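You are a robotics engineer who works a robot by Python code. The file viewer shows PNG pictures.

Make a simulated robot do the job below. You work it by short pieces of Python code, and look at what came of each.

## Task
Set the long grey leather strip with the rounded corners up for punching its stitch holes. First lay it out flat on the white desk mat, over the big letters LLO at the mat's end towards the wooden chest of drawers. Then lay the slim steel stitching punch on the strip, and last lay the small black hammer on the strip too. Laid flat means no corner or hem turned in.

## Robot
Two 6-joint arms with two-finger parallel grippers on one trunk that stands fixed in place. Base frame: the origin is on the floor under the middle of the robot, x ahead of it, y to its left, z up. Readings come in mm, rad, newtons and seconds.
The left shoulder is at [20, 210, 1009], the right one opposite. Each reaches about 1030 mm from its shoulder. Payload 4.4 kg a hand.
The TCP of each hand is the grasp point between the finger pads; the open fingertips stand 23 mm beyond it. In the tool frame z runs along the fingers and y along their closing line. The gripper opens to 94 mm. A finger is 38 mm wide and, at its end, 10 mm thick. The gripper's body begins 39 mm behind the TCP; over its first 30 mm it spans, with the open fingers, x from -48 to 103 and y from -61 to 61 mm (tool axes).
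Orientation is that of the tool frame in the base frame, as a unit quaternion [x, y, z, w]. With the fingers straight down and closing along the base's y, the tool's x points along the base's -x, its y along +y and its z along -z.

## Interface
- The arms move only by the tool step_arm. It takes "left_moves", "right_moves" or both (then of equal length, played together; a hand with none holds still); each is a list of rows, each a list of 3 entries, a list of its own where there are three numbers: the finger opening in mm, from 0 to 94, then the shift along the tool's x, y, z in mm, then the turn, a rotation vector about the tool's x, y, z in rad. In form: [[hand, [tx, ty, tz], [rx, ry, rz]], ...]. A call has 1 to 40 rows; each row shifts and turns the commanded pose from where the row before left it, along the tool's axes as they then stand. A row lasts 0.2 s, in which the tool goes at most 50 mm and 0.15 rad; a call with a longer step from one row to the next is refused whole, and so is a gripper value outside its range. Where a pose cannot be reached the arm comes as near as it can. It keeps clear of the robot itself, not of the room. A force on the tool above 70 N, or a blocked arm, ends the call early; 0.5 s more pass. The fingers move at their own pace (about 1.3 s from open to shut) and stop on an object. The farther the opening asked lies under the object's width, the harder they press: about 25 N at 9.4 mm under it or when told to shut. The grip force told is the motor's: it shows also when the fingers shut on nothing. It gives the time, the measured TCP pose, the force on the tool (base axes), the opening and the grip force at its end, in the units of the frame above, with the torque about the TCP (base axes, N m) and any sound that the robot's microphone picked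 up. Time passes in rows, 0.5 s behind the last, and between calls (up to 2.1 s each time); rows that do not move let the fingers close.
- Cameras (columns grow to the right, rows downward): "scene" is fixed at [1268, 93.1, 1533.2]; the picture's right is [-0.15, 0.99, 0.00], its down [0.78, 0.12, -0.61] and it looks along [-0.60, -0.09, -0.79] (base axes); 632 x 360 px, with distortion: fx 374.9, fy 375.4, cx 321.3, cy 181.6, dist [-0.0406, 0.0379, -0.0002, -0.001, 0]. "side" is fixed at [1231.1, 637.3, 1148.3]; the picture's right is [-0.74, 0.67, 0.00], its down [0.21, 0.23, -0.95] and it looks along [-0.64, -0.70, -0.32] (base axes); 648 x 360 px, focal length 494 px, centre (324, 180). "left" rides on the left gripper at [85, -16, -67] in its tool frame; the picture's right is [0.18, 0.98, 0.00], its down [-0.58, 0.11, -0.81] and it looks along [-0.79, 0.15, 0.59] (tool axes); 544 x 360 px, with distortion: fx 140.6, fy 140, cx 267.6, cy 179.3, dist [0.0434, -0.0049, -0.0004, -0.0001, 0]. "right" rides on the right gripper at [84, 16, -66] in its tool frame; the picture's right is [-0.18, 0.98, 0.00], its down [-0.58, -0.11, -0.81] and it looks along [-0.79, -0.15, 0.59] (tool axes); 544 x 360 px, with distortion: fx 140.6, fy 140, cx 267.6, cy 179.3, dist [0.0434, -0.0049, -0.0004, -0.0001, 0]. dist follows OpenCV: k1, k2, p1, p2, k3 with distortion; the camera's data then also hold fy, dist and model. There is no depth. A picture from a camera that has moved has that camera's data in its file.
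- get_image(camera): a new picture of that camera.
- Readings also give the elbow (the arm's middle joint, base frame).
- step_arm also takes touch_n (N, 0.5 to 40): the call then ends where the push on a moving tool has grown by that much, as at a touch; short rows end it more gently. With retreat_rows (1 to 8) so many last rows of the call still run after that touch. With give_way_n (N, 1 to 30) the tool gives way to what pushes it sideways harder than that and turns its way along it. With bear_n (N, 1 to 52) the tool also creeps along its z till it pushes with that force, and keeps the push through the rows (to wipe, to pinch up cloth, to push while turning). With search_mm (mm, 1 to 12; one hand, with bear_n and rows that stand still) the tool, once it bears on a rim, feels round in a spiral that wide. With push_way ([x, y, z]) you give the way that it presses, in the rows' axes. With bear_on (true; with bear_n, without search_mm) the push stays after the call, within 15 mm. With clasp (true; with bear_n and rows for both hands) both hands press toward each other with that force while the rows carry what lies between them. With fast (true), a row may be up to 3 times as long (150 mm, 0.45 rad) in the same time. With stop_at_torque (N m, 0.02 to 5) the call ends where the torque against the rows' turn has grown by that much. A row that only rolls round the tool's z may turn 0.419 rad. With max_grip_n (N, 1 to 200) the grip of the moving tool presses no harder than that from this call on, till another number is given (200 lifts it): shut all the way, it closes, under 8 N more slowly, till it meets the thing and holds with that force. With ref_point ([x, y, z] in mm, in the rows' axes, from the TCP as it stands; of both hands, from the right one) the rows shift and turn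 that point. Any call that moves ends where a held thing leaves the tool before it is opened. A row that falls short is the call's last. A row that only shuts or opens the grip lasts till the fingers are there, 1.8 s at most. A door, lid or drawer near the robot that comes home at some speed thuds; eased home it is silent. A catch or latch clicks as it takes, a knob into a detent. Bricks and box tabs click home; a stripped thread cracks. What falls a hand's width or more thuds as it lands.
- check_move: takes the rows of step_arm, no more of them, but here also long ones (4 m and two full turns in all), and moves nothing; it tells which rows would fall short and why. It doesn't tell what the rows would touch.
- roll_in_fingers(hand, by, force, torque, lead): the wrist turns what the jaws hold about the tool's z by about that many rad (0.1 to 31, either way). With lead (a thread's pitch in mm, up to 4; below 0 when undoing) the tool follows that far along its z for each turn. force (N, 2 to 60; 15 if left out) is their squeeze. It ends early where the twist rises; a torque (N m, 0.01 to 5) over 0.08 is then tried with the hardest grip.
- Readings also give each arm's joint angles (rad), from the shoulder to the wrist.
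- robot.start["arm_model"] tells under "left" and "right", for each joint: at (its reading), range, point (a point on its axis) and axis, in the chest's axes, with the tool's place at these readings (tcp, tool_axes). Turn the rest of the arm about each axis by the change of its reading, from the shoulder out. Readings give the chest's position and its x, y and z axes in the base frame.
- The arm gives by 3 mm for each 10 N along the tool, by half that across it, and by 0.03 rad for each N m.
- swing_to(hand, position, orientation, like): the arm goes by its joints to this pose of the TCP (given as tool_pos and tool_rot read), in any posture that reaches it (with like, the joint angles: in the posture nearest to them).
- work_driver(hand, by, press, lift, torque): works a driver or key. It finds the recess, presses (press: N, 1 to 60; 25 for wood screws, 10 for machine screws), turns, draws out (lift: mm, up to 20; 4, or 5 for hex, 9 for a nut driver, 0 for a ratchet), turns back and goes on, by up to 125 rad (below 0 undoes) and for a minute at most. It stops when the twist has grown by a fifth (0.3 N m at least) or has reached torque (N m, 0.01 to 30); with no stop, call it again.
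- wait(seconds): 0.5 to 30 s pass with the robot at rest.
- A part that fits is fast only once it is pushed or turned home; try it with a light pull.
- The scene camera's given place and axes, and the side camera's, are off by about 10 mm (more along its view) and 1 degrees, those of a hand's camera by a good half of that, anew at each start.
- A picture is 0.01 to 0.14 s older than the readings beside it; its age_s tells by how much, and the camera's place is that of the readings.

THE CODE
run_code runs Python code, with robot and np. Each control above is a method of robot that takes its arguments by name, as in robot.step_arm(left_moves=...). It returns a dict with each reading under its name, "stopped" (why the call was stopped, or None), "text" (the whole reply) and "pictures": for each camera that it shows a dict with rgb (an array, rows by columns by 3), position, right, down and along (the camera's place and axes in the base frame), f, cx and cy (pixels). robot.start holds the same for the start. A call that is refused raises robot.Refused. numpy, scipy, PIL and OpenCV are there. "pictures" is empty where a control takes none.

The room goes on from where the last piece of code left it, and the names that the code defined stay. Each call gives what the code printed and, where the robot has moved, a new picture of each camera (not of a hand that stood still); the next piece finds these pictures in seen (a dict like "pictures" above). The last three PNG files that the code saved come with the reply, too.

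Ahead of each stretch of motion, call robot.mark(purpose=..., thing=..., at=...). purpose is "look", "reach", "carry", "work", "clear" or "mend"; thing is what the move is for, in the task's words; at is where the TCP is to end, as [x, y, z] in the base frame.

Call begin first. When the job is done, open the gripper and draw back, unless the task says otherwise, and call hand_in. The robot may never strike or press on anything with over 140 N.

Request:
begin()

```text
The code runs in /workdir/runs/start0.
clock: 0.0
left_tool_pos: [528.3, 282.2, 1015.2]
left_tool_rot: [0.0, 1.0, 0.0, 0.0]
left_ft_force: [-0.7, 0.4, -0.4]
left_ft_torque: [-0.02, 0.01, -0.01]
left_width: 94.1
left_gripper_force: 0.0
left_joint angles: [-0.113, 0.358, 0.0, 2.053, -0.478, 0.833, 0.457]
left_elbow: [219.4, 331.1, 1413.7]
right_tool_pos: [651.8, -263.7, 988.6]
right_tool_rot: [0.0, 1.0, 0.001, 0.0]
right_ft_force: [-0.4, 0.5, 0.7]
right_ft_torque: [0.02, -0.01, -0.01]
right_width: 94.1
right_gripper_force: 0.0
right_joint angles: [-0.105, 0.618, 0.0, 1.677, -0.438, 0.932, 0.384]
right_elbow: [320.6, -302.4, 1352.9]
chest position: [-0.4, -0.5, 1008.7]
chest axes: [[1.0, 0.0, 0.0], [0.0, 1.0, 0.0], [0.0, 0.0, 1.0]]
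at 0 s; pictures: scene, right, left, side
```

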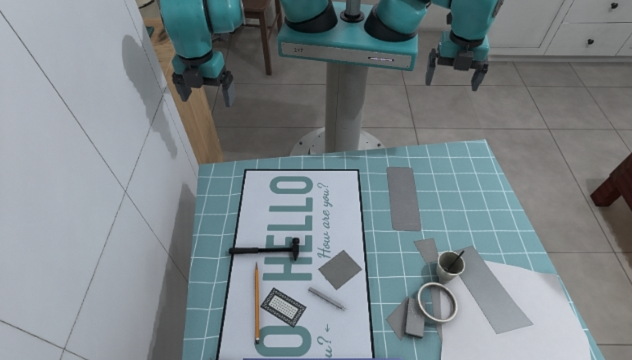

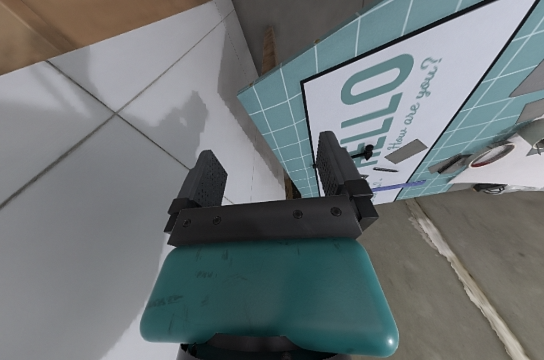

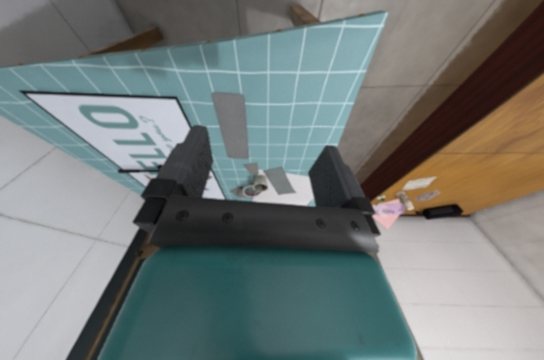

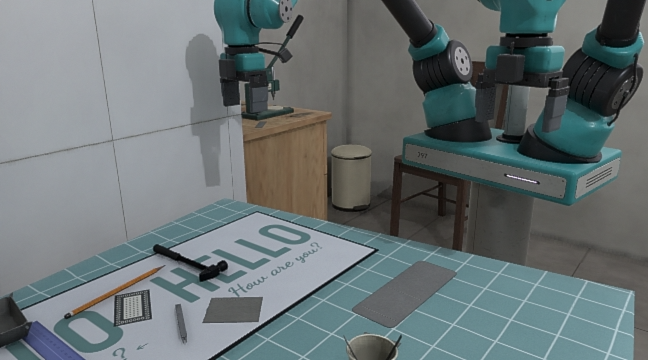

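```python
from PIL import Image
import cv2, os
P=robot.start['pictures']
print(robot.start.keys())
for k,v in P.items():
    print(k,{a:(b if a!='rgb' else b.shape) for a,b in v.items()})
def save(rgb,name,box=None,s=3):
    im=Image.fromarray(np.asarray(rgb).astype(np.uint8))
    if box: im=im.crop(box)
    im=im.resize((int(im.width*s),int(im.height*s)),Image.BICUBIC); im.save(name)
save(P['scene']['rgb'],'scene.png',(170,130,570,360),4)
save(P['side']['rgb'],'side.png',(0,170,520,360),3)
print(robot.start['arm_model'])
```

```text
dict_keys(['stopped', 'text', 'clock', 'left_tool_pos', 'left_tool_rot', 'left_ft_force', 'left_ft_torque', 'left_width', 'left_gripper_force', 'left_joint angles', 'left_elbow', 'right_tool_pos', 'right_tool_rot', 'right_ft_force', 'right_ft_torque', 'right_width', 'right_gripper_force', 'right_joint angles', 'right_elbow', 'chest position', 'chest axes', 'pictures', 'arm_model'])
scene {'position': array([1268. ,   93.1, 1533.2]), 'right': array([-0.1492,  0.9888,  0.    ]), 'down': array([ 0.7822,  0.118 , -0.6118]), 'along': array([-0.6049, -0.0913, -0.791 ]), 'f': 374.9, 'cx': 321.3, 'cy': 181.6, 'fy': 375.4, 'dist': array([-0.0406,  0.0379, -0.0002, -0.001 ,  0.    ]), 'model': 'radial', 'age_s': 0.026, 'rgb': (360, 632, 3)}
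right {'position': array([ 568.1, -249.4, 1054.9]), 'right': array([ 1.850e-01,  9.827e-01, -5.000e-04]), 'down': array([ 0.581 , -0.109 ,  0.8066]), 'along': array([ 0.7927, -0.1495, -0.5911]), 'f': 140.6, 'cx': 267.6, 'cy': 179.3, 'fy': 140.0, 'dist': array([ 0.0434, -0.0049, -0.0004, -0.0001,  0.    ]), 'model': 'radial', 'age_s': 0.02, 'rgb': (360, 544, 3)}
left {'position': array([ 444.7,  265.8, 1081.9]), 'right': array([-1.846e-01,  9.828e-01,  7.000e-04]), 'down': array([0.5806, 0.1084, 0.8068]), 'along': array([ 0.793 ,  0.1494, -0.5907]), 'f': 140.6, 'cx': 267.6, 'cy': 179.3, 'fy': 140.0, 'dist': array([ 0.0434, -0.0049, -0.0004, -0.0001,  0.    ]), 'model': 'radial', 'age_s': 0.04, 'rgb': (360, 544, 3)}
side {'position': array([1231.1,  637.3, 1148.3]), 'right': array([-0.7404,  0.6722,  0.    ]), 'down': array([ 0.2126,  0.2341, -0.9487]), 'along': array([-0.6377, -0.7024, -0.3162]), 'f': 494.5, 'cx': 324.0, 'cy': 180.0, 'age_s': 0.028, 'rgb': (360, 648, 3)}
{'left': {'at': [-0.11345, 0.35832, 0.0, 2.05233, -0.47874, 0.83182, 0.45693], 'range': [[-2.25147, 2.25147], [-1.46608, 2.05949], [0.0, 0.0], [0.03491, 2.56563], [-2.86234, 2.86234], [-2.00713, 2.00713], [-3.00197, 3.00197]], 'point': [[20.0, 148.4, -167.7], [20.0, 209.6, 0.0], [68.9, 249.4, 125.3], [221.1, 333.3, 405.7], [330.1, 300.8, 352.8], [528.3, 282.0, 183.1], [528.3, 282.0, 113.1]], 'axis': [[0.0, 0.3429, 0.9394], [0.1131, 0.9333, -0.3407], [0.0, 0.0, 0.0], [0.1131, 0.9333, -0.3407], [-0.6633, 0.3263, 0.6735], [0.4412, 0.8974, -0.0002], [0.0001, 0.0002, 1.0]], 'slides': [False, False, False, False, False, False, False], 'tcp': [528.3, 282.0, 6.1], 'tool_axes': [[-1.0, 0.0, 0.0001], [0.0, 1.0, -0.0002], [-0.0001, -0.0002, -1.0]]}, 'right': {'at': [-0.10437, 0.61785, 0.0, 1.67709, -0.4386, 0.9327,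 0.38327], 'range': [[-2.25147, 2.25147], [-1.46608, 2.05949], [0.0, 0.0], [0.03491, 2.56563], [-2.86234, 2.86234], [-2.00713, 2.00713], [-3.00197, 3.00197]], 'point': [[20.0, -148.4, -167.7], [20.0, -209.6, 0.0], [100.8, -240.9, 110.3], [322.7, -302.4, 346.6], [438.0, -274.7, 305.8], [652.0, -264.5, 155.8], [652.1, -264.5, 85.8]], 'axis': [[0.0, 0.3429, -0.9394], [-0.1041, 0.9343, 0.341], [0.0, 0.0, 0.0], [-0.1041, 0.9343, 0.341], [0.745, 0.3004, -0.5956], [-0.374, 0.9274, 0.0], [0.0001, 0.0, -1.0]], 'slides': [False, False, False, False, False, False, False], 'tcp': [652.1, -264.5, -21.2], 'tool_axes': [[-1.0, 0.0, -0.0001], [0.0, 1.0, 0.0], [0.0001, 0.0, -1.0]]}}
at 0 s; pictures: scene.png, side.png
```

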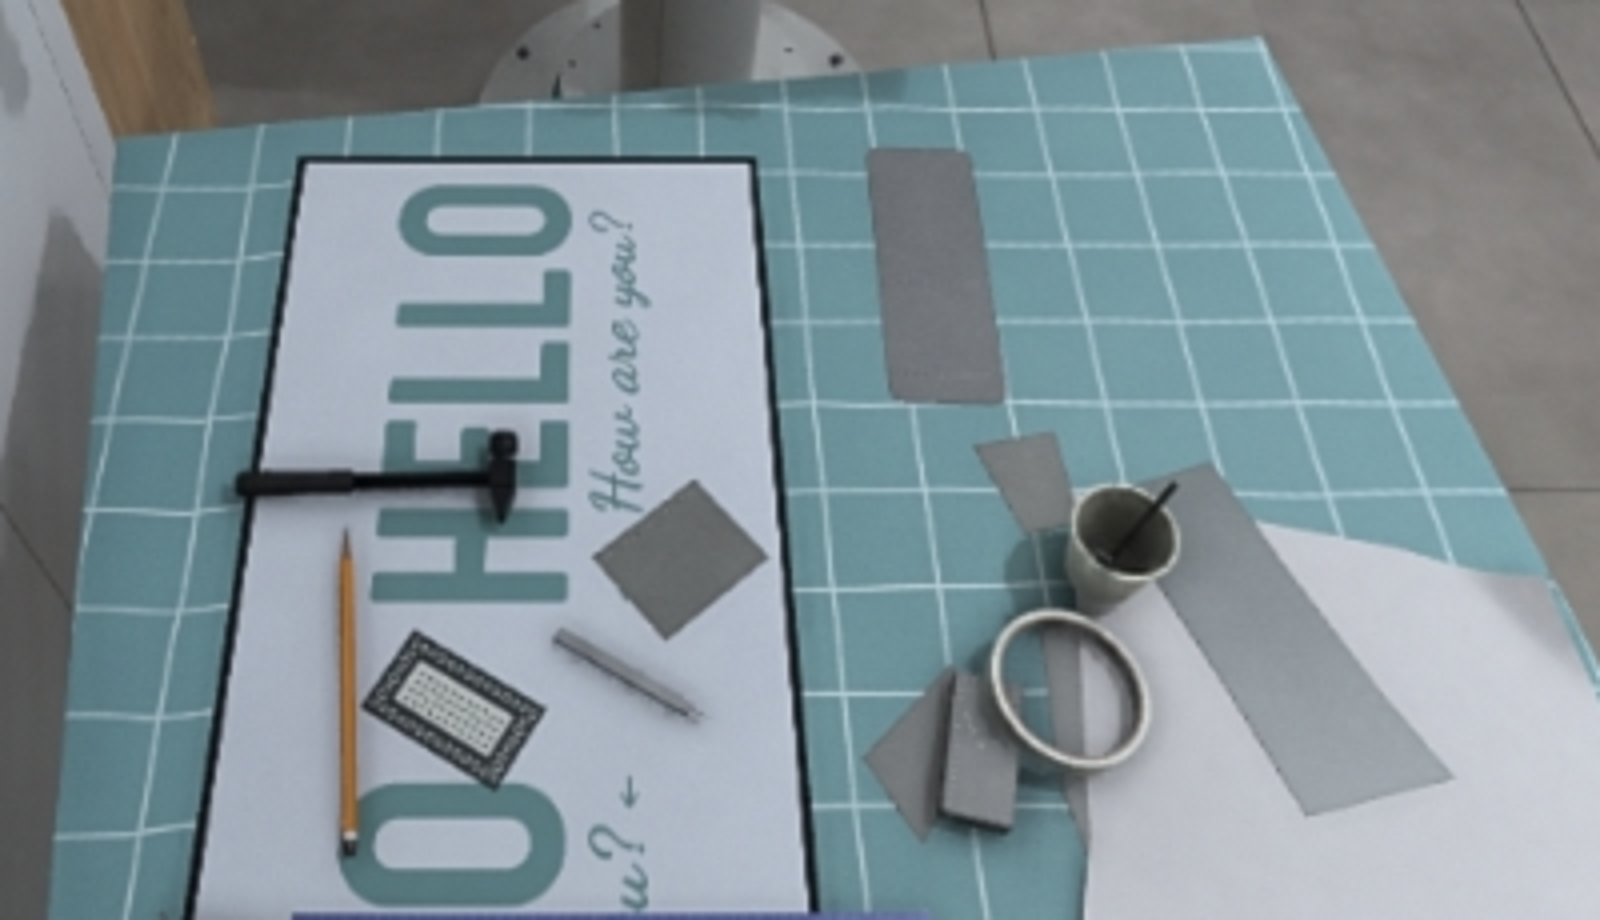

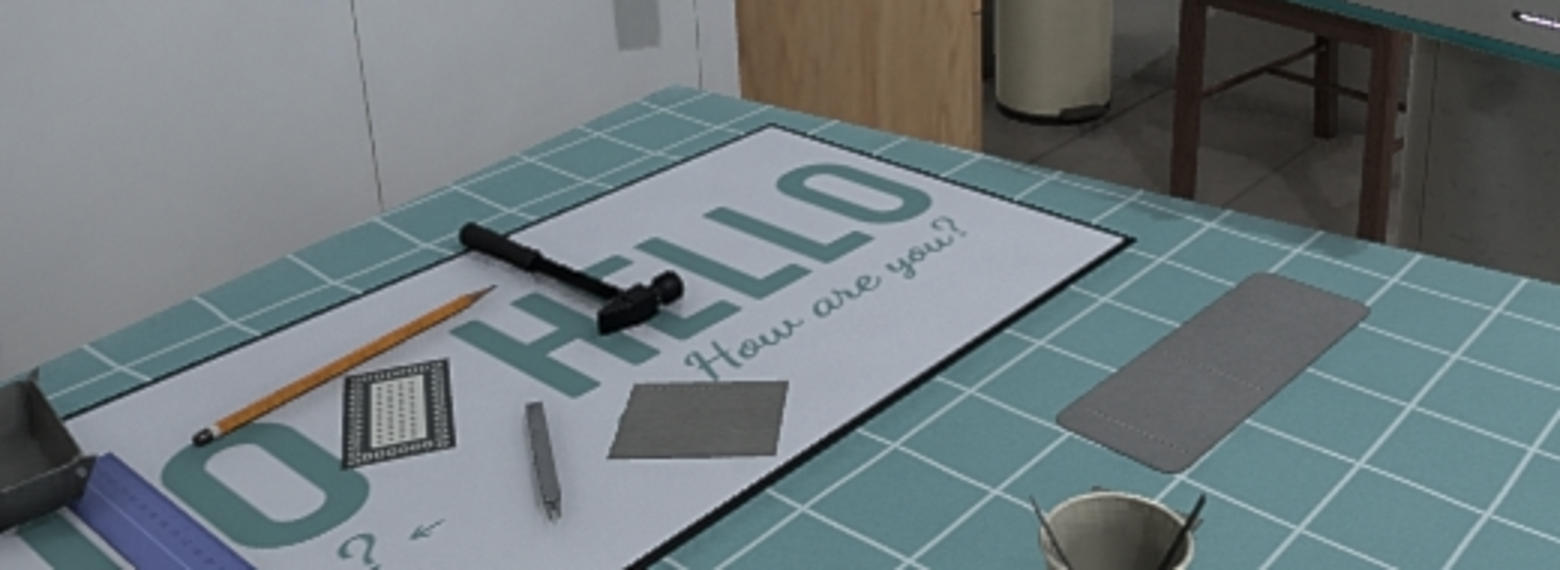

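```python
from scipy.spatial.transform import Rotation as Rot
from scipy.optimize import least_squares
def Kd(c):
    K=np.array([[c['f'],0,c['cx']],[0,c.get('fy',c['f']),c['cy']],[0,0,1.]])
    d=np.array(c.get('dist',np.zeros(5)),float)
    return K,d
def Rc(c): return np.array([c['right'],c['down'],c['along']],float).T
def ray(c,uv):
    K,d=Kd(c)
    p=cv2.undistortPointsIter(np.array([[uv]],float),K,d,None,None,(cv2.TERM_CRITERIA_COUNT|cv2.TERM_CRITERIA_EPS,100,1e-9))[0,0]
    r=Rc(c)@np.array([p[0],p[1],1]); return np.array(c['position'],float),r/np.linalg.norm(r)
def proj(c,X):
    K,d=Kd(c); X=np.atleast_2d(np.array(X,float))
    Y=(X-c['position'])@Rc(c)
    return cv2.projectPoints(Y,np.zeros(3),np.zeros(3),K,d)[0][:,0]
def onz(c,uv,z):
    o,r=ray(c,uv); return o+r*(z-o[2])/r[2]
def tri(obs):
    A=np.zeros((3,3));b=np.zeros(3)
    for c,uv in obs:
        o,r=ray(c,uv);M=np.eye(3)-np.outer(r,r);A+=M;b+=M@o
    X=np.linalg.solve(A,b)
    return X,[np.round(proj(c,X)[0]-uv,1) for c,uv in obs]
sc=lambda u,v:(u/4+170-.5,v/4+130-.5)
sd=lambda u,v:(u/3-.5,v/3+170-.5)
C={'matA':dict(scene=sc(299,157),side=sd(771,123)),
'matB':dict(scene=sc(756,157),side=sd(1137,240)),
'tabR':dict(scene=sc(117,137),side=sd(668,85)),
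'sq1':dict(scene=sc(695,479),side=sd(789,380)),
'sq2':dict(scene=sc(767,557),side=sd(777,455)),
'sq3':dict(scene=sc(668,640),side=sd(608,458)),
'sq4':dict(scene=sc(593,556),side=sd(634,383)),
'c1':dict(scene=sc(416,629),side=sd(448,358)),
'c2':dict(scene=sc(546,708),side=sd(456,447)),
'c3':dict(scene=sc(497,791),side=sd(343,468)),
'c4':dict(scene=sc(361,706),side=sd(345,375)),
}
for k,v in C.items():
    print(k,*tri([(P[c],np.array(uv)) for c,uv in v.items()]))
save(P['right']['rgb'],'r.png',(224,0,544,220),4.5)
save(P['left']['rgb'],'l.png',(0,0,400,220),4)
save(P['side']['rgb'],'s2.png',(320,220,648,360),4)
```

```text
matA [ 654.49896924 -214.93016345  740.37570153] [array([-0.7,  1.5]), array([ 1.6, -1.2])]
matB [602.91197724  95.68580008 739.67760098] [array([-0.2,  0.3]), array([ 0.4, -0.3])]
tabR [ 658.30206368 -346.80392898  737.2463207 ] [array([-1.3,  2.8]), array([ 2.9, -2.1])]
sq1 [853.35249326  82.22315228 739.31440058] [array([-0.2,  0.5]), array([ 0.7, -0.5])]
sq2 [894.2252821  128.69325539 736.41872061] [array([-0.1,  0.3]), array([ 0.4, -0.3])]
sq3 [953.74888043  78.7378198  737.99677125] [array([-0.3,  1.1]), array([ 1.5, -1. ])]
sq4 [911.58736523  30.25668326 738.87272344] [array([-0.4,  1.2]), array([ 1.5, -1. ])]
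c1 [969.65353726 -59.71814157 737.57024187] [array([-0.6,  1.7]), array([ 2.2, -1.3])]
c2 [1000.9659425    18.83482194  735.91535078] [array([-0.4,  1.5]), array([ 2. , -1.2])]
c3 [1047.92142123    1.50654249  737.092856  ] [array([-0.4,  1.5]), array([ 2.1, -1.2])]
c4 [1016.25551436  -79.05665029  737.67770555] [array([-0.6,  1.9]), array([ 2.4, -1.4])]
at 0 s; pictures: r.png, l.png, s2.png
```

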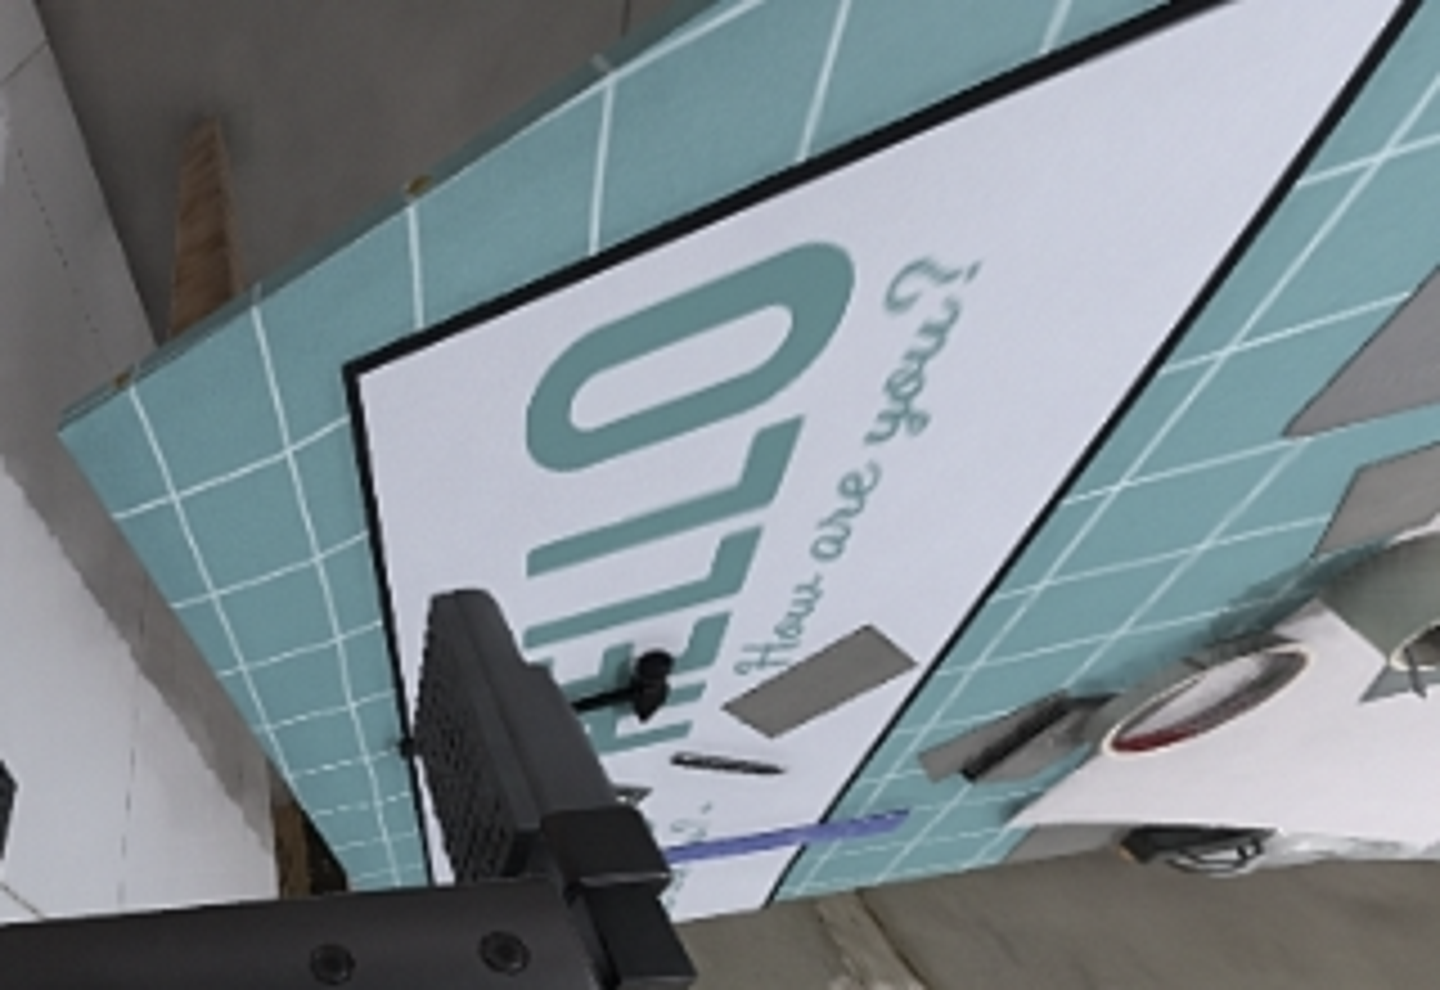

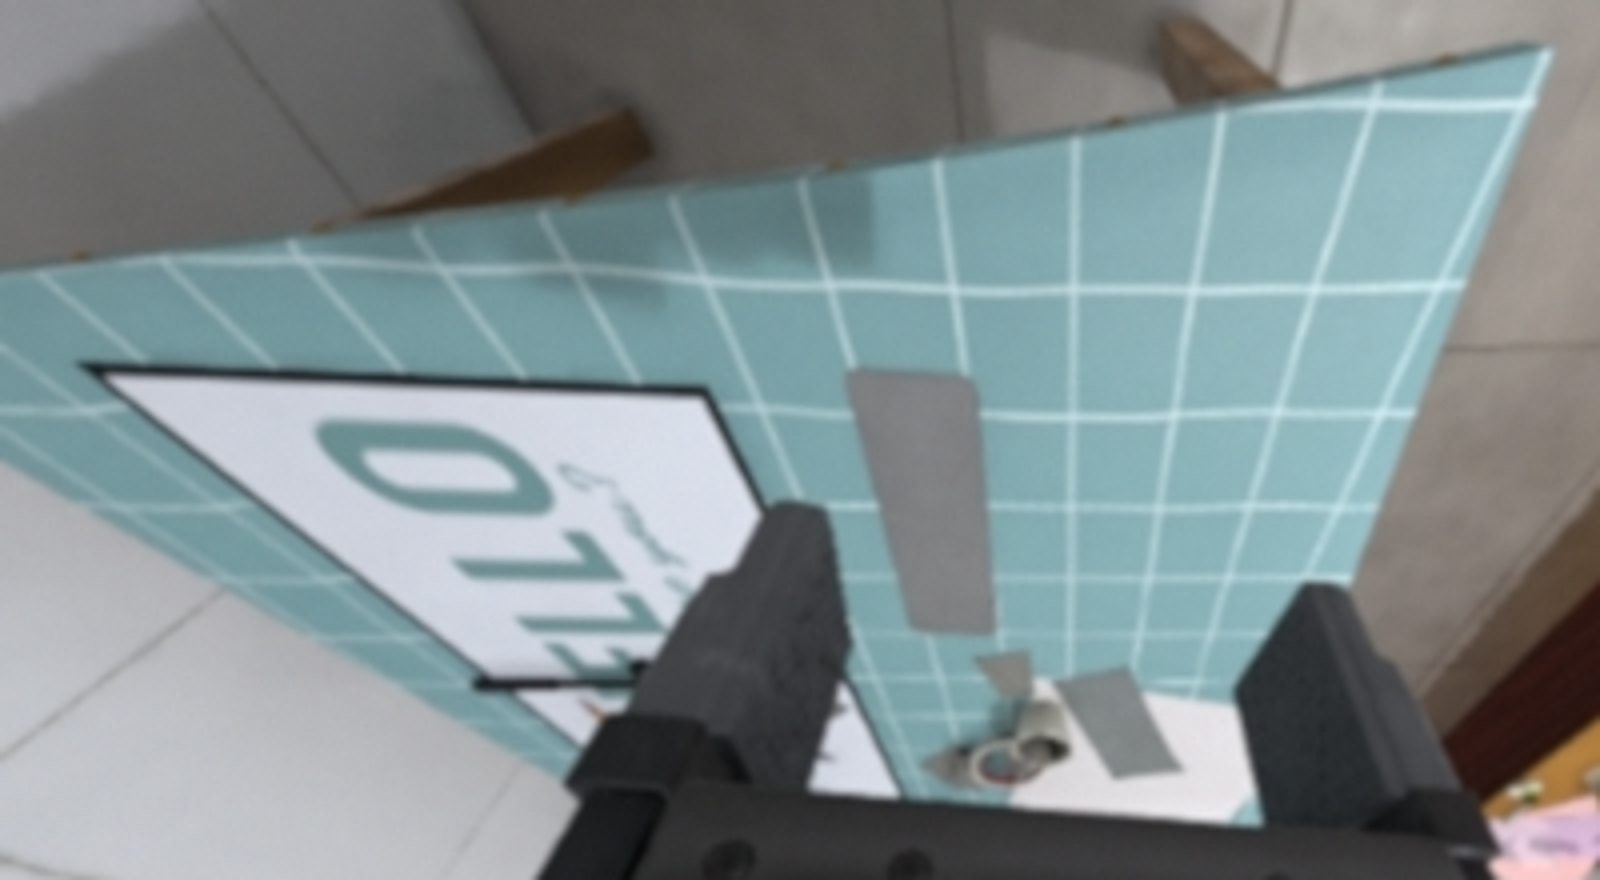

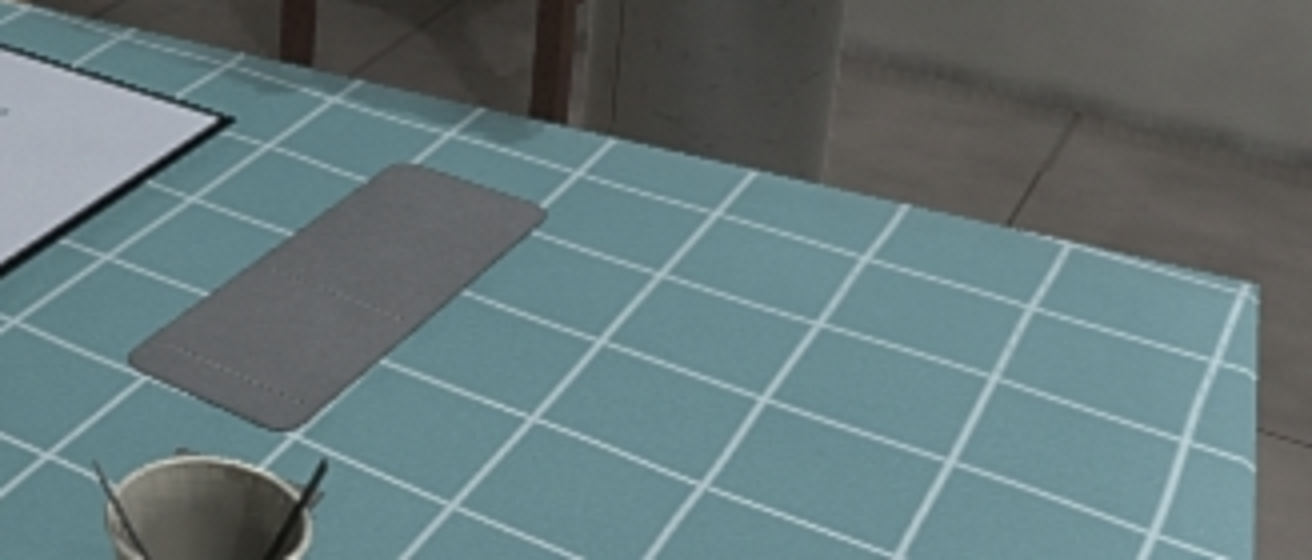

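```python
rr=lambda u,v:(u/4.5+224-.5,v/4.5-.5)
ll=lambda u,v:(u/4-.5,v/4-.5)
s2=lambda u,v:(u/4+320-.5,v/4+220-.5)
C['matA'].update(right=rr(343,367),left=ll(78,362))
C['matB'].update(left=ll(708,387))
C['tabR'].update(right=rr(57,432))
C['tabL']=dict(scene=sc(1262,37),left=ll(1553,50),side=s2(1257,286))
for k,p in zip(['sq1','sq2','sq3','sq4'],[(869,625),(917,664),(773,738),(722,708)]): C[k]['right']=rr(*p)
C['L1']=dict(scene=sc(571,328),side=sd(760,300),right=rr(773,507),left=ll(614,583))
C['L2']=dict(scene=sc(395,327),side=sd(703,214),right=rr(526,578),left=ll(471,577))
C['L3']=dict(scene=sc(571,270),side=sd(811,272),right=rr(805,414),left=ll(585,533))
C['g1']=dict(scene=sc(1211,462),left=ll(1129,666))
C['g2']=dict(scene=sc(1454,777),left=ll(1183,770))
C['g3']=dict(scene=sc(1308,816),left=ll(1116,777))
C['h1']=dict(scene=sc(974,445),left=ll(972,657),right=rr(1358,468))
C['h2']=dict(scene=sc(1055,432),left=ll(1029,652))
onmat={k:(k[0] in 'msLc') for k in C}
names=['scene','side','left','right']
def adj(c,p):
    c=dict(c); R=Rc(c); U,_,Vt=np.linalg.svd(R); R=U@Vt
    c['position']=np.array(c['position'])+R@p[:3]
    R2=R@Rot.from_rotvec(p[3:]).as_matrix()
    c['right'],c['down'],c['along']=R2.T; return c
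keys=list(C)
def res(x,full=False):
    r=[];z=x[24]
    cams={n:adj(P[n],x[6*i:6*i+6]) for i,n in enumerate(names)}
    for i,n in enumerate(names):
        s=1 if i<2 else .55
        r+=list(x[6*i:6*i+3]/(np.array([6,6,10])*s))+list(x[6*i+3:6*i+6]/(0.01*s))
    for j,k in enumerate(keys):
        X=[x[25+2*j],x[26+2*j],z+(2 if onmat[k] else 0)]
        for n,uv in C[k].items():
            e=proj(cams[n],X)[0]-uv
            if full: print(k,n,np.round(e,1),np.round(X,1))
            r+=list(e/.5)
    return np.array(r)
x0=np.r_[np.zeros(24),738,np.concatenate([onz(P['scene'],C[k]['scene'],738)[:2] for k in keys])]
S=least_squares(res,x0,x_scale='jac'); res(S.x,True)
print(S.x[:24].reshape(4,6).round(4),S.x[24]); cov=np.linalg.inv(S.jac.T@S.jac); print(np.sqrt(np.diag(cov))[24:30])
CAL={n:S.x[6*i:6*i+6] for i,n in enumerate(names)}
def cal(pics,n): return adj(pics[n],CAL[n])
def ortho(c,z,xr,yr,s=2):
    xs=np.arange(xr[0],xr[1],1/s);ys=np.arange(yr[0],yr[1],1/s)
    X,Y=np.meshgrid(xs,ys,indexing='ij')
    pts=np.c_[X.ravel(),Y.ravel(),np.full(X.size,z)]
    Yc=(pts-c['position'])@Rc(c); K,d=Kd(c)
    x=Yc[:,0]/Yc[:,2];y=Yc[:,1]/Yc[:,2];r2=x*x+y*y
    f=1+d[0]*r2+d[1]*r2**2+d[4]*r2**3
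    u=K[0,0]*(x*f+2*d[2]*x*y+d[3]*(r2+2*x*x))+K[0,2]; v=K[1,1]*(y*f+d[2]*(r2+2*y*y)+2*d[3]*x*y)+K[1,2]
    bad=(Yc[:,2]<=0)|(r2>7);u[bad]=-9;v[bad]=-9
    return cv2.remap(np.asarray(c['rgb']).astype(np.uint8),u.reshape(X.shape).astype('f4'),v.reshape(X.shape).astype('f4'),cv2.INTER_CUBIC)
def grid(im,xr,yr,s,step=50):
    im=im.copy();o=im.copy()
    for x in range(int(np.ceil(xr[0]/step)*step),int(xr[1]),step):
        v=int((x-xr[0])*s);cv2.line(o,(0,v),(im.shape[1],v),(255,0,0),1)
    for y in range(int(np.ceil(yr[0]/step)*step),int(yr[1]),step):
        u=int((y-yr[0])*s);cv2.line(o,(u,0),(u,im.shape[0]),(255,0,0),1)
    im=cv2.addWeighted(im,.7,o,.3,0)
    for x in range(int(np.ceil(xr[0]/step)*step),int(xr[1]),step):
        cv2.putText(im,str(x),(2,int((x-xr[0])*s)-2),0,.45,(255,255,0),1)
    for y in range(int(np.ceil(yr[0]/step)*step),int(yr[1]),step):
        cv2.putText(im,str(y),(int((y-yr[0])*s)+2,12),0,.45,(255,255,0),1)
    return im
def osave(c,z,xr,yr,s,name,step=50): Image.fromarray(grid(ortho(c,z,xr,yr,s),xr,yr,s,step)).save(name)
ZT=S.x[24]
for n in ['scene','side','left']: osave(cal(P,n),ZT+1,(520,1060),(-300,320),2,'o_'+n+'.png')
```

```text
matA scene [-1.  -0.4] [ 682.2 -201.8  748.2]
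matA side [-3.6  2.3] [ 682.2 -201.8  748.2]
matA right [ 0.7 -2.9] [ 682.2 -201.8  748.2]
matA left [ 0.4 -0. ] [ 682.2 -201.8  748.2]
matB scene [ 1.7 -0.7] [624.7 104.7 748.2]
matB side [-1.8  1.7] [624.7 104.7 748.2]
matB left [-0.  -1.4] [624.7 104.7 748.2]
tabR scene [-0.2 -0. ] [ 687.  -323.6  746.2]
tabR side [-0.7  2. ] [ 687.  -323.6  746.2]
tabR right [-0.2 -0.8] [ 687.  -323.6  746.2]
sq1 scene [-0.4 -1.1] [866.9  87.  748.2]
sq1 side [-2.6  1.1] [866.9  87.  748.2]
sq1 right [ 1.6 -2.4] [866.9  87.  748.2]
sq2 scene [ 0.4 -1.3] [907.  134.4 748.2]
sq2 side [-2.6  0.2] [907.  134.4 748.2]
sq2 right [ 1.7 -1.8] [907.  134.4 748.2]
sq3 scene [ 0.2 -1.1] [964.4  85.3 748.2]
sq3 side [-0.8  0.6] [964.4  85.3 748.2]
sq3 right [ 0.2 -0.8] [964.4  85.3 748.2]
sq4 scene [ 0.  -1.1] [923.6  37.2 748.2]
sq4 side [-1.  1.] [923.6  37.2 748.2]
sq4 right [ 0.2 -1.3] [923.6  37.2 748.2]
c1 scene [-0. -1.] [981.4 -50.4 748.2]
c1 side [-0.4  0.8] [981.4 -50.4 748.2]
c2 scene [ 0.5 -0.9] [1011.7   27.5  748.2]
c2 side [-0.7  0.1] [1011.7   27.5  748.2]
c3 scene [ 0.  -1.1] [1057.4    9.4  748.2]
c3 side [-0.5  0.7] [1057.4    9.4  748.2]
c4 scene [-0.3 -1. ] [1027.   -69.8  748.2]
c4 side [-0.3  1. ] [1027.   -69.8  748.2]
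tabL scene [ 1.  -1.1] [441.8 461.  746.2]
tabL left [1.  0.2] [441.8 461.  746.2]
tabL side [-1.6  1.1] [441.8 461.  746.2]
L1 scene [-2.6  5.3] [797.5  -3.1 748.2]
L1 side [ 9.9 -7.7] [797.5  -3.1 748.2]
L1 right [-3.6  5.1] [797.5  -3.1 748.2]
L1 left [3.  2.4] [797.5  -3.1 748.2]
L2 scene [ 0.7 -0.4] [ 798.4 -104.1  748.2]
L2 side [-3.   2.6] [ 798.4 -104.1  748.2]
L2 right [ 1.8 -1.5] [ 798.4 -104.1  748.2]
L2 left [-1.7 -1.3] [ 798.4 -104.1  748.2]
L3 scene [-2.2  4.5] [753.8  -9.6 748.2]
L3 side [10.8 -7.5] [753.8  -9.6 748.2]
L3 right [-2.3  5.4] [753.8  -9.6 748.2]
L3 left [0.4 2.5] [753.8  -9.6 748.2]
g1 scene [0.5 0.1] [806.4 391.6 746.2]
g1 left [-0.7 -0.7] [806.4 391.6 746.2]
g2 scene [0. 0.] [972.2 504.7 746.2]
g2 left [-0.  -0.2] [972.2 504.7 746.2]
g3 scene [ 0.6 -0.2] [1004.2  426.1  746.2]
g3 left [-1.4 -0. ] [1004.2  426.1  746.2]
h1 scene [-0.3  1.7] [823.5 248.7 746.2]
h1 left [-1.9 -0.1] [823.5 248.7 746.2]
h1 right [ 0.8 -0.3] [823.5 248.7 746.2]
h2 scene [0.8 0.5] [802.7 299.5 746.2]
h2 left [-1.1 -1.1] [802.7 299.5 746.2]
[[-2.25809e+01 -1.06668e+01  4.34430e+00 -2.82000e-02  2.58000e-02
  -2.49000e-02]
 [ 1.98150e+00 -2.60040e+00 -1.19960e+00  3.00000e-04 -5.00000e-03
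   9.70000e-03]
 [ 5.06350e+00  4.82620e+00 -1.47830e+00  3.50000e-03  6.00000e-03
   2.60000e-03]
 [ 1.58690e+00 -4.97460e+00  1.21572e+01  8.20000e-03  2.22000e-02
   1.46000e-02]] 746.1666859685388
[3.36404703 3.12972808 2.79308852 3.02618511 2.38064083 3.33998984]
at 0 s; pictures: o_scene.png, o_side.png, o_left.png
```

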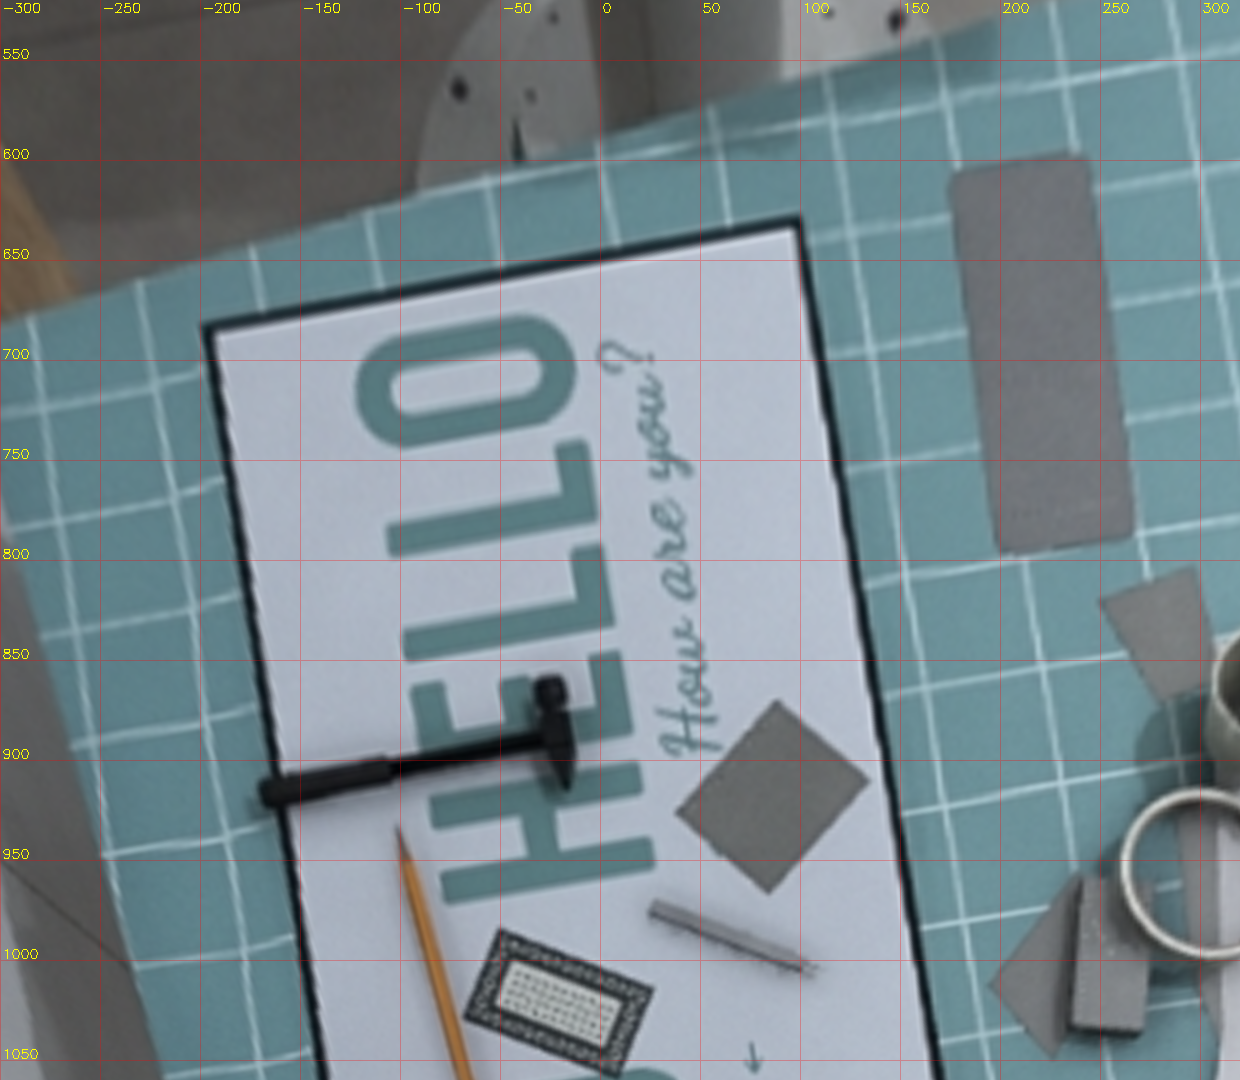

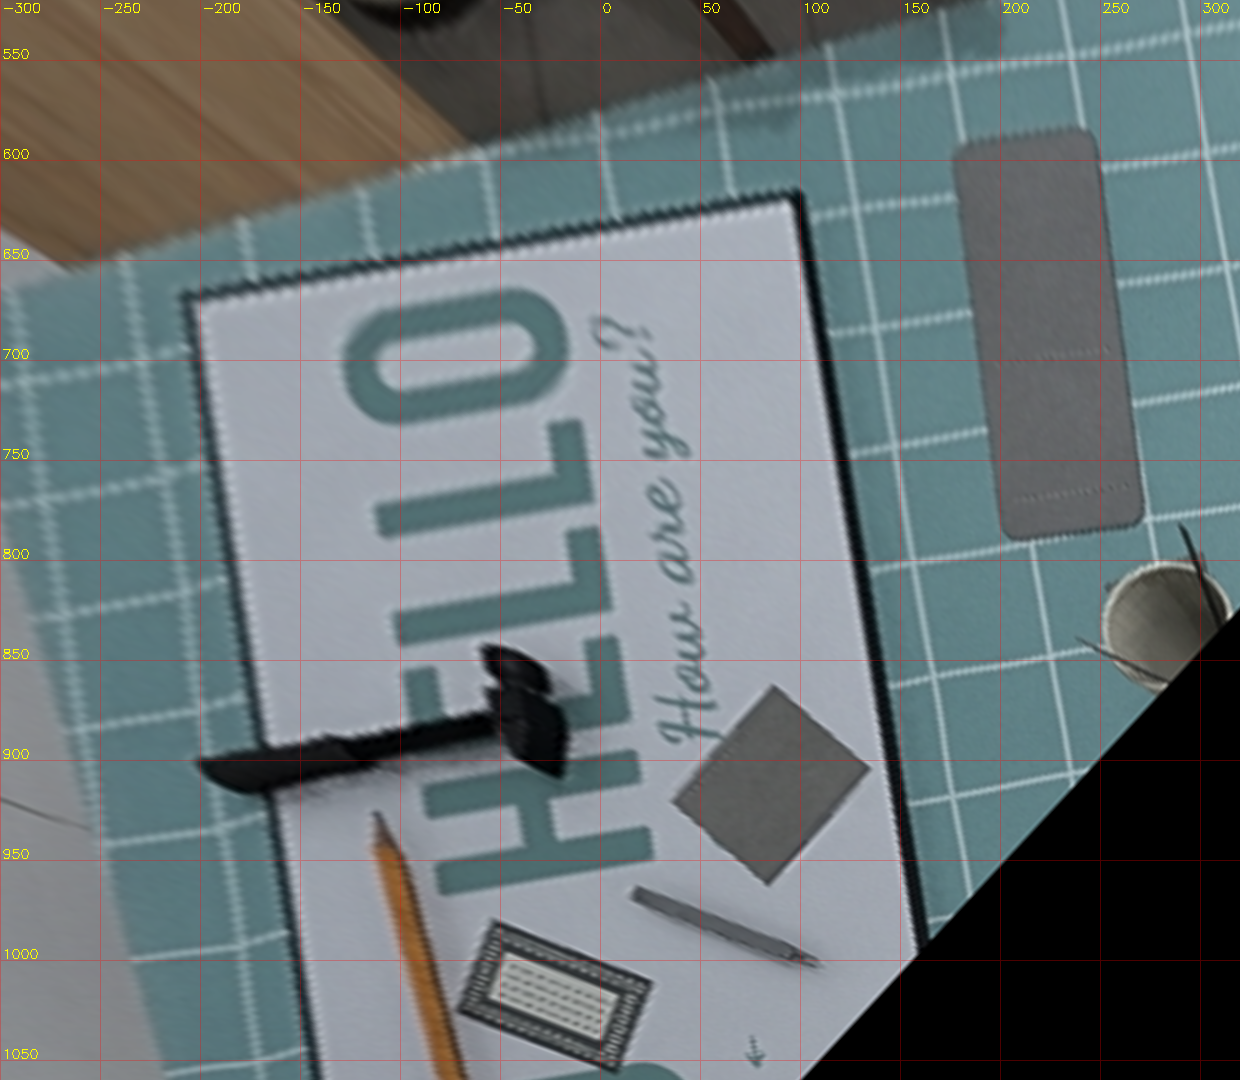

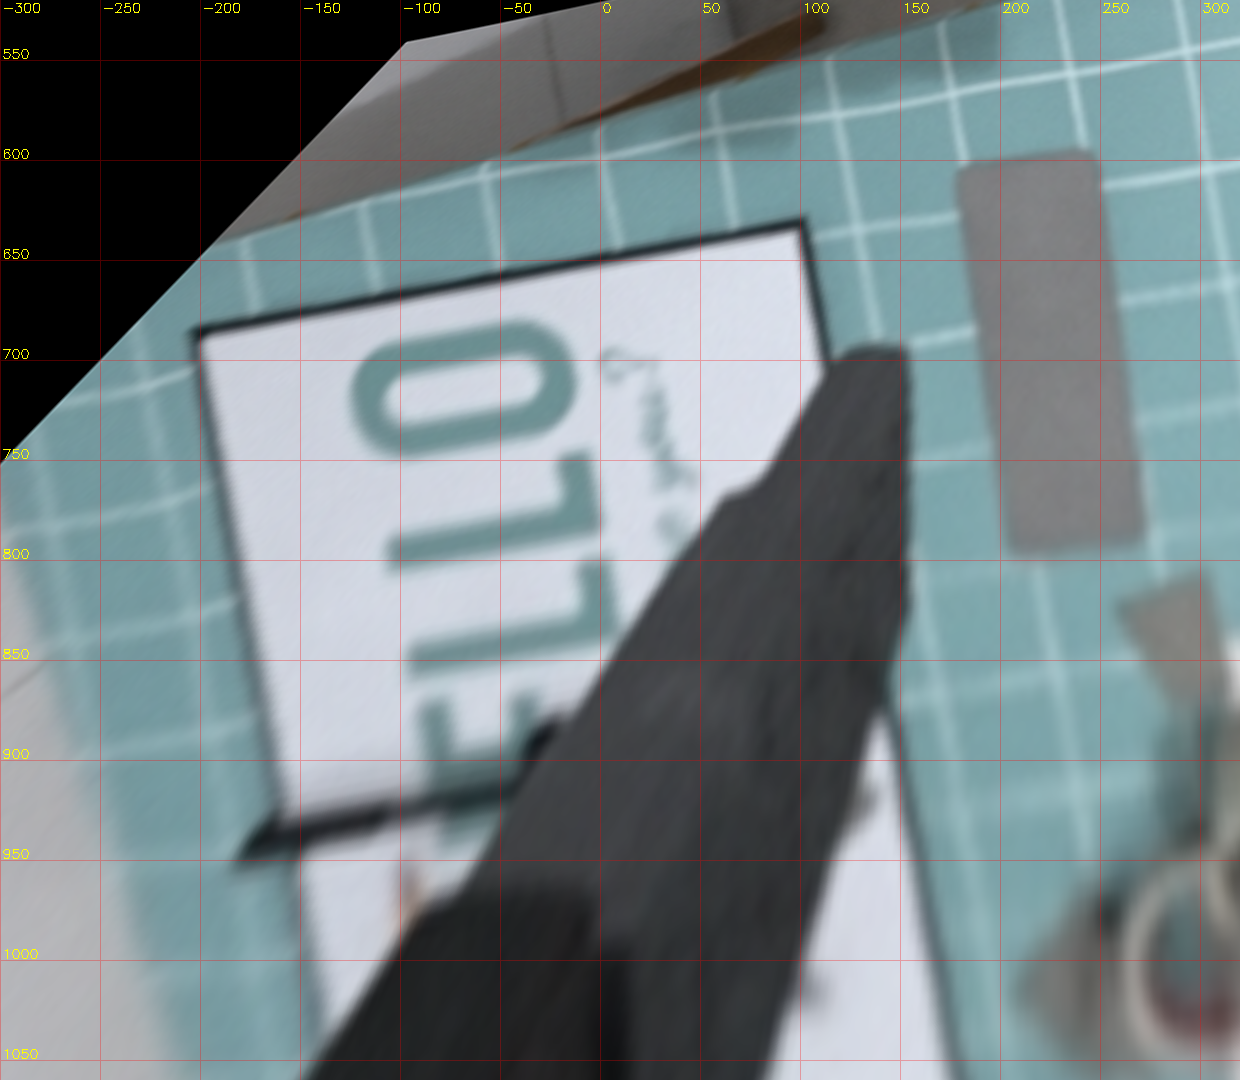

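```python
C['L1']['side']=sd(818,267); C['L3']['side']=sd(864,243)
C['L4']=dict(scene=sc(570,404),side=sd(760,300),right=rr(735,597))
C['L5']=dict(scene=sc(571,341),side=sd(811,272),right=rr(765,525))
keys=list(C); onmat={k:(k[0] in 'msLc') for k in C}
x0=np.r_[np.zeros(24),738,np.concatenate([onz(P['scene'],C[k]['scene'],738)[:2] for k in keys])]
S=least_squares(res,x0,x_scale='jac'); res(S.x,True)
np.set_printoptions(suppress=True,precision=4,linewidth=150)
print(S.x[:24].reshape(4,6).round(4),S.x[24]); cov=np.linalg.inv(S.jac.T@S.jac); print(np.sqrt(np.diag(cov))[24:30])
CAL={n:S.x[6*i:6*i+6] for i,n in enumerate(names)}
ZT=S.x[24]
for n in ['scene','side','right']: osave(cal(P,n),ZT+1,(520,1060),(-300,320),2,'o_'+n+'.png')
```

```text
matA scene [-0.1 -0.1] [ 678.5 -205.4  749.8]
matA side [-0.8  0.6] [ 678.5 -205.4  749.8]
matA right [ 0.3 -0.8] [ 678.5 -205.4  749.8]
matA left [-0.2  0.4] [ 678.5 -205.4  749.8]
matB scene [0.7 0.1] [624.3  98.9 749.8]
matB side [-0.1  0.3] [624.3  98.9 749.8]
matB left [-0.5 -0.1] [624.3  98.9 749.8]
tabR scene [-0.1  0.2] [ 682.9 -332.2  747.8]
tabR side [ 0.8 -0.3] [ 682.9 -332.2  747.8]
tabR right [-0.2  0.6] [ 682.9 -332.2  747.8]
sq1 scene [-0.2 -0.2] [868.4  86.9 749.8]
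sq1 side [-0.3  0.5] [868.4  86.9 749.8]
sq1 right [ 0.1 -0.5] [868.4  86.9 749.8]
sq2 scene [ 0.4 -0.3] [909.  134.2 749.8]
sq2 side [-0.4 -0.2] [909.  134.2 749.8]
sq2 right [0.2 0. ] [909.  134.2 749.8]
sq3 scene [-0.  0.] [966.9  85.5 749.8]
sq3 side [0.3 0.2] [966.9  85.5 749.8]
sq3 right [-0.4  0.2] [966.9  85.5 749.8]
sq4 scene [-0.  0.] [926.   37.3 749.8]
sq4 side [0.2 0.3] [926.   37.3 749.8]
sq4 right [-0.4 -0.1] [926.   37.3 749.8]
c1 scene [ 0. -0.] [983.9 -49.6 749.8]
c1 side [-0. -0.] [983.9 -49.6 749.8]
c2 scene [0.4 0.1] [1014.2   28.4  749.8]
c2 side [-0.2 -0.4] [1014.2   28.4  749.8]
c3 scene [ 0.  -0.4] [1059.4   11.1  749.8]
c3 side [-0.2  0.2] [1059.4   11.1  749.8]
c4 scene [-0.  -0.2] [1029.3  -68.2  749.8]
c4 side [-0.1  0.2] [1029.3  -68.2  749.8]
tabL scene [ 0.3 -0.4] [441.7 452.5 747.8]
tabL left [0.2 0.1] [441.7 452.5 747.8]
tabL side [-0.3  0. ] [441.7 452.5 747.8]
L1 scene [-1.1  0.1] [780.8  -4.1 749.8]
L1 side [ 1.1 -0.9] [780.8  -4.1 749.8]
L1 right [-1.2 -0. ] [780.8  -4.1 749.8]
L1 left [ 2.3 -0.4] [780.8  -4.1 749.8]
L2 scene [ 0.5 -0.3] [ 797.3 -107.4  749.8]
L2 side [-1.   0.7] [ 797.3 -107.4  749.8]
L2 right [ 0.6 -0.4] [ 797.3 -107.4  749.8]
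L2 left [-0.8 -0.1] [ 797.3 -107.4  749.8]
L3 scene [-0.5  0.9] [740.2 -10.1 749.8]
L3 side [ 2.  -1.1] [740.2 -10.1 749.8]
L3 right [-0.3  1.1] [740.2 -10.1 749.8]
L3 left [-0. -0.] [740.2 -10.1 749.8]
g1 scene [0.1 0. ] [805.2 387.2 747.8]
g1 left [-0.1 -0. ] [805.2 387.2 747.8]
g2 scene [-0.2  0. ] [970.8 499.3 747.8]
g2 left [0.5 0.3] [970.8 499.3 747.8]
g3 scene [ 0.3 -0.2] [1002.9  422.3  747.8]
g3 left [-0.6  0.5] [1002.9  422.3  747.8]
h1 scene [-0.2  0.2] [818.3 247.1 747.8]
h1 left [-0.6 -0.1] [818.3 247.1 747.8]
h1 right [0.4 0.4] [818.3 247.1 747.8]
h2 scene [0.2 0.2] [801.1 295.9 747.8]
h2 left [-0.3 -0.4] [801.1 295.9 747.8]
L4 scene [-0.3 -0.2] [832.3   6.6 749.8]
L4 side [-0.9  0. ] [832.3   6.6 749.8]
L4 right [ 0.8 -0.7] [832.3   6.6 749.8]
L5 scene [-0.3  0.4] [ 7.905e+02 -4.000e-01  7.498e+02]
L5 side [ 0.1 -0.1] [ 7.905e+02 -4.000e-01  7.498e+02]
L5 right [ 0.1 -0.1] [ 7.905e+02 -4.000e-01  7.498e+02]
[[-3.9695  2.1649 -1.5979 -0.0107  0.0041 -0.0223]
 [-5.9801  2.2538  6.4935  0.0049 -0.0038  0.0038]
 [ 1.1058  1.2957 -2.1511  0.0012  0.0017  0.0037]
 [ 1.1828 -1.4912 -3.9138  0.0044  0.0074  0.0033]] 747.8393168769475
[3.3478 3.1313 2.817  3.0245 2.3768 3.3541]
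at 0 s; pictures: o_scene.png, o_side.png, o_right.png
```

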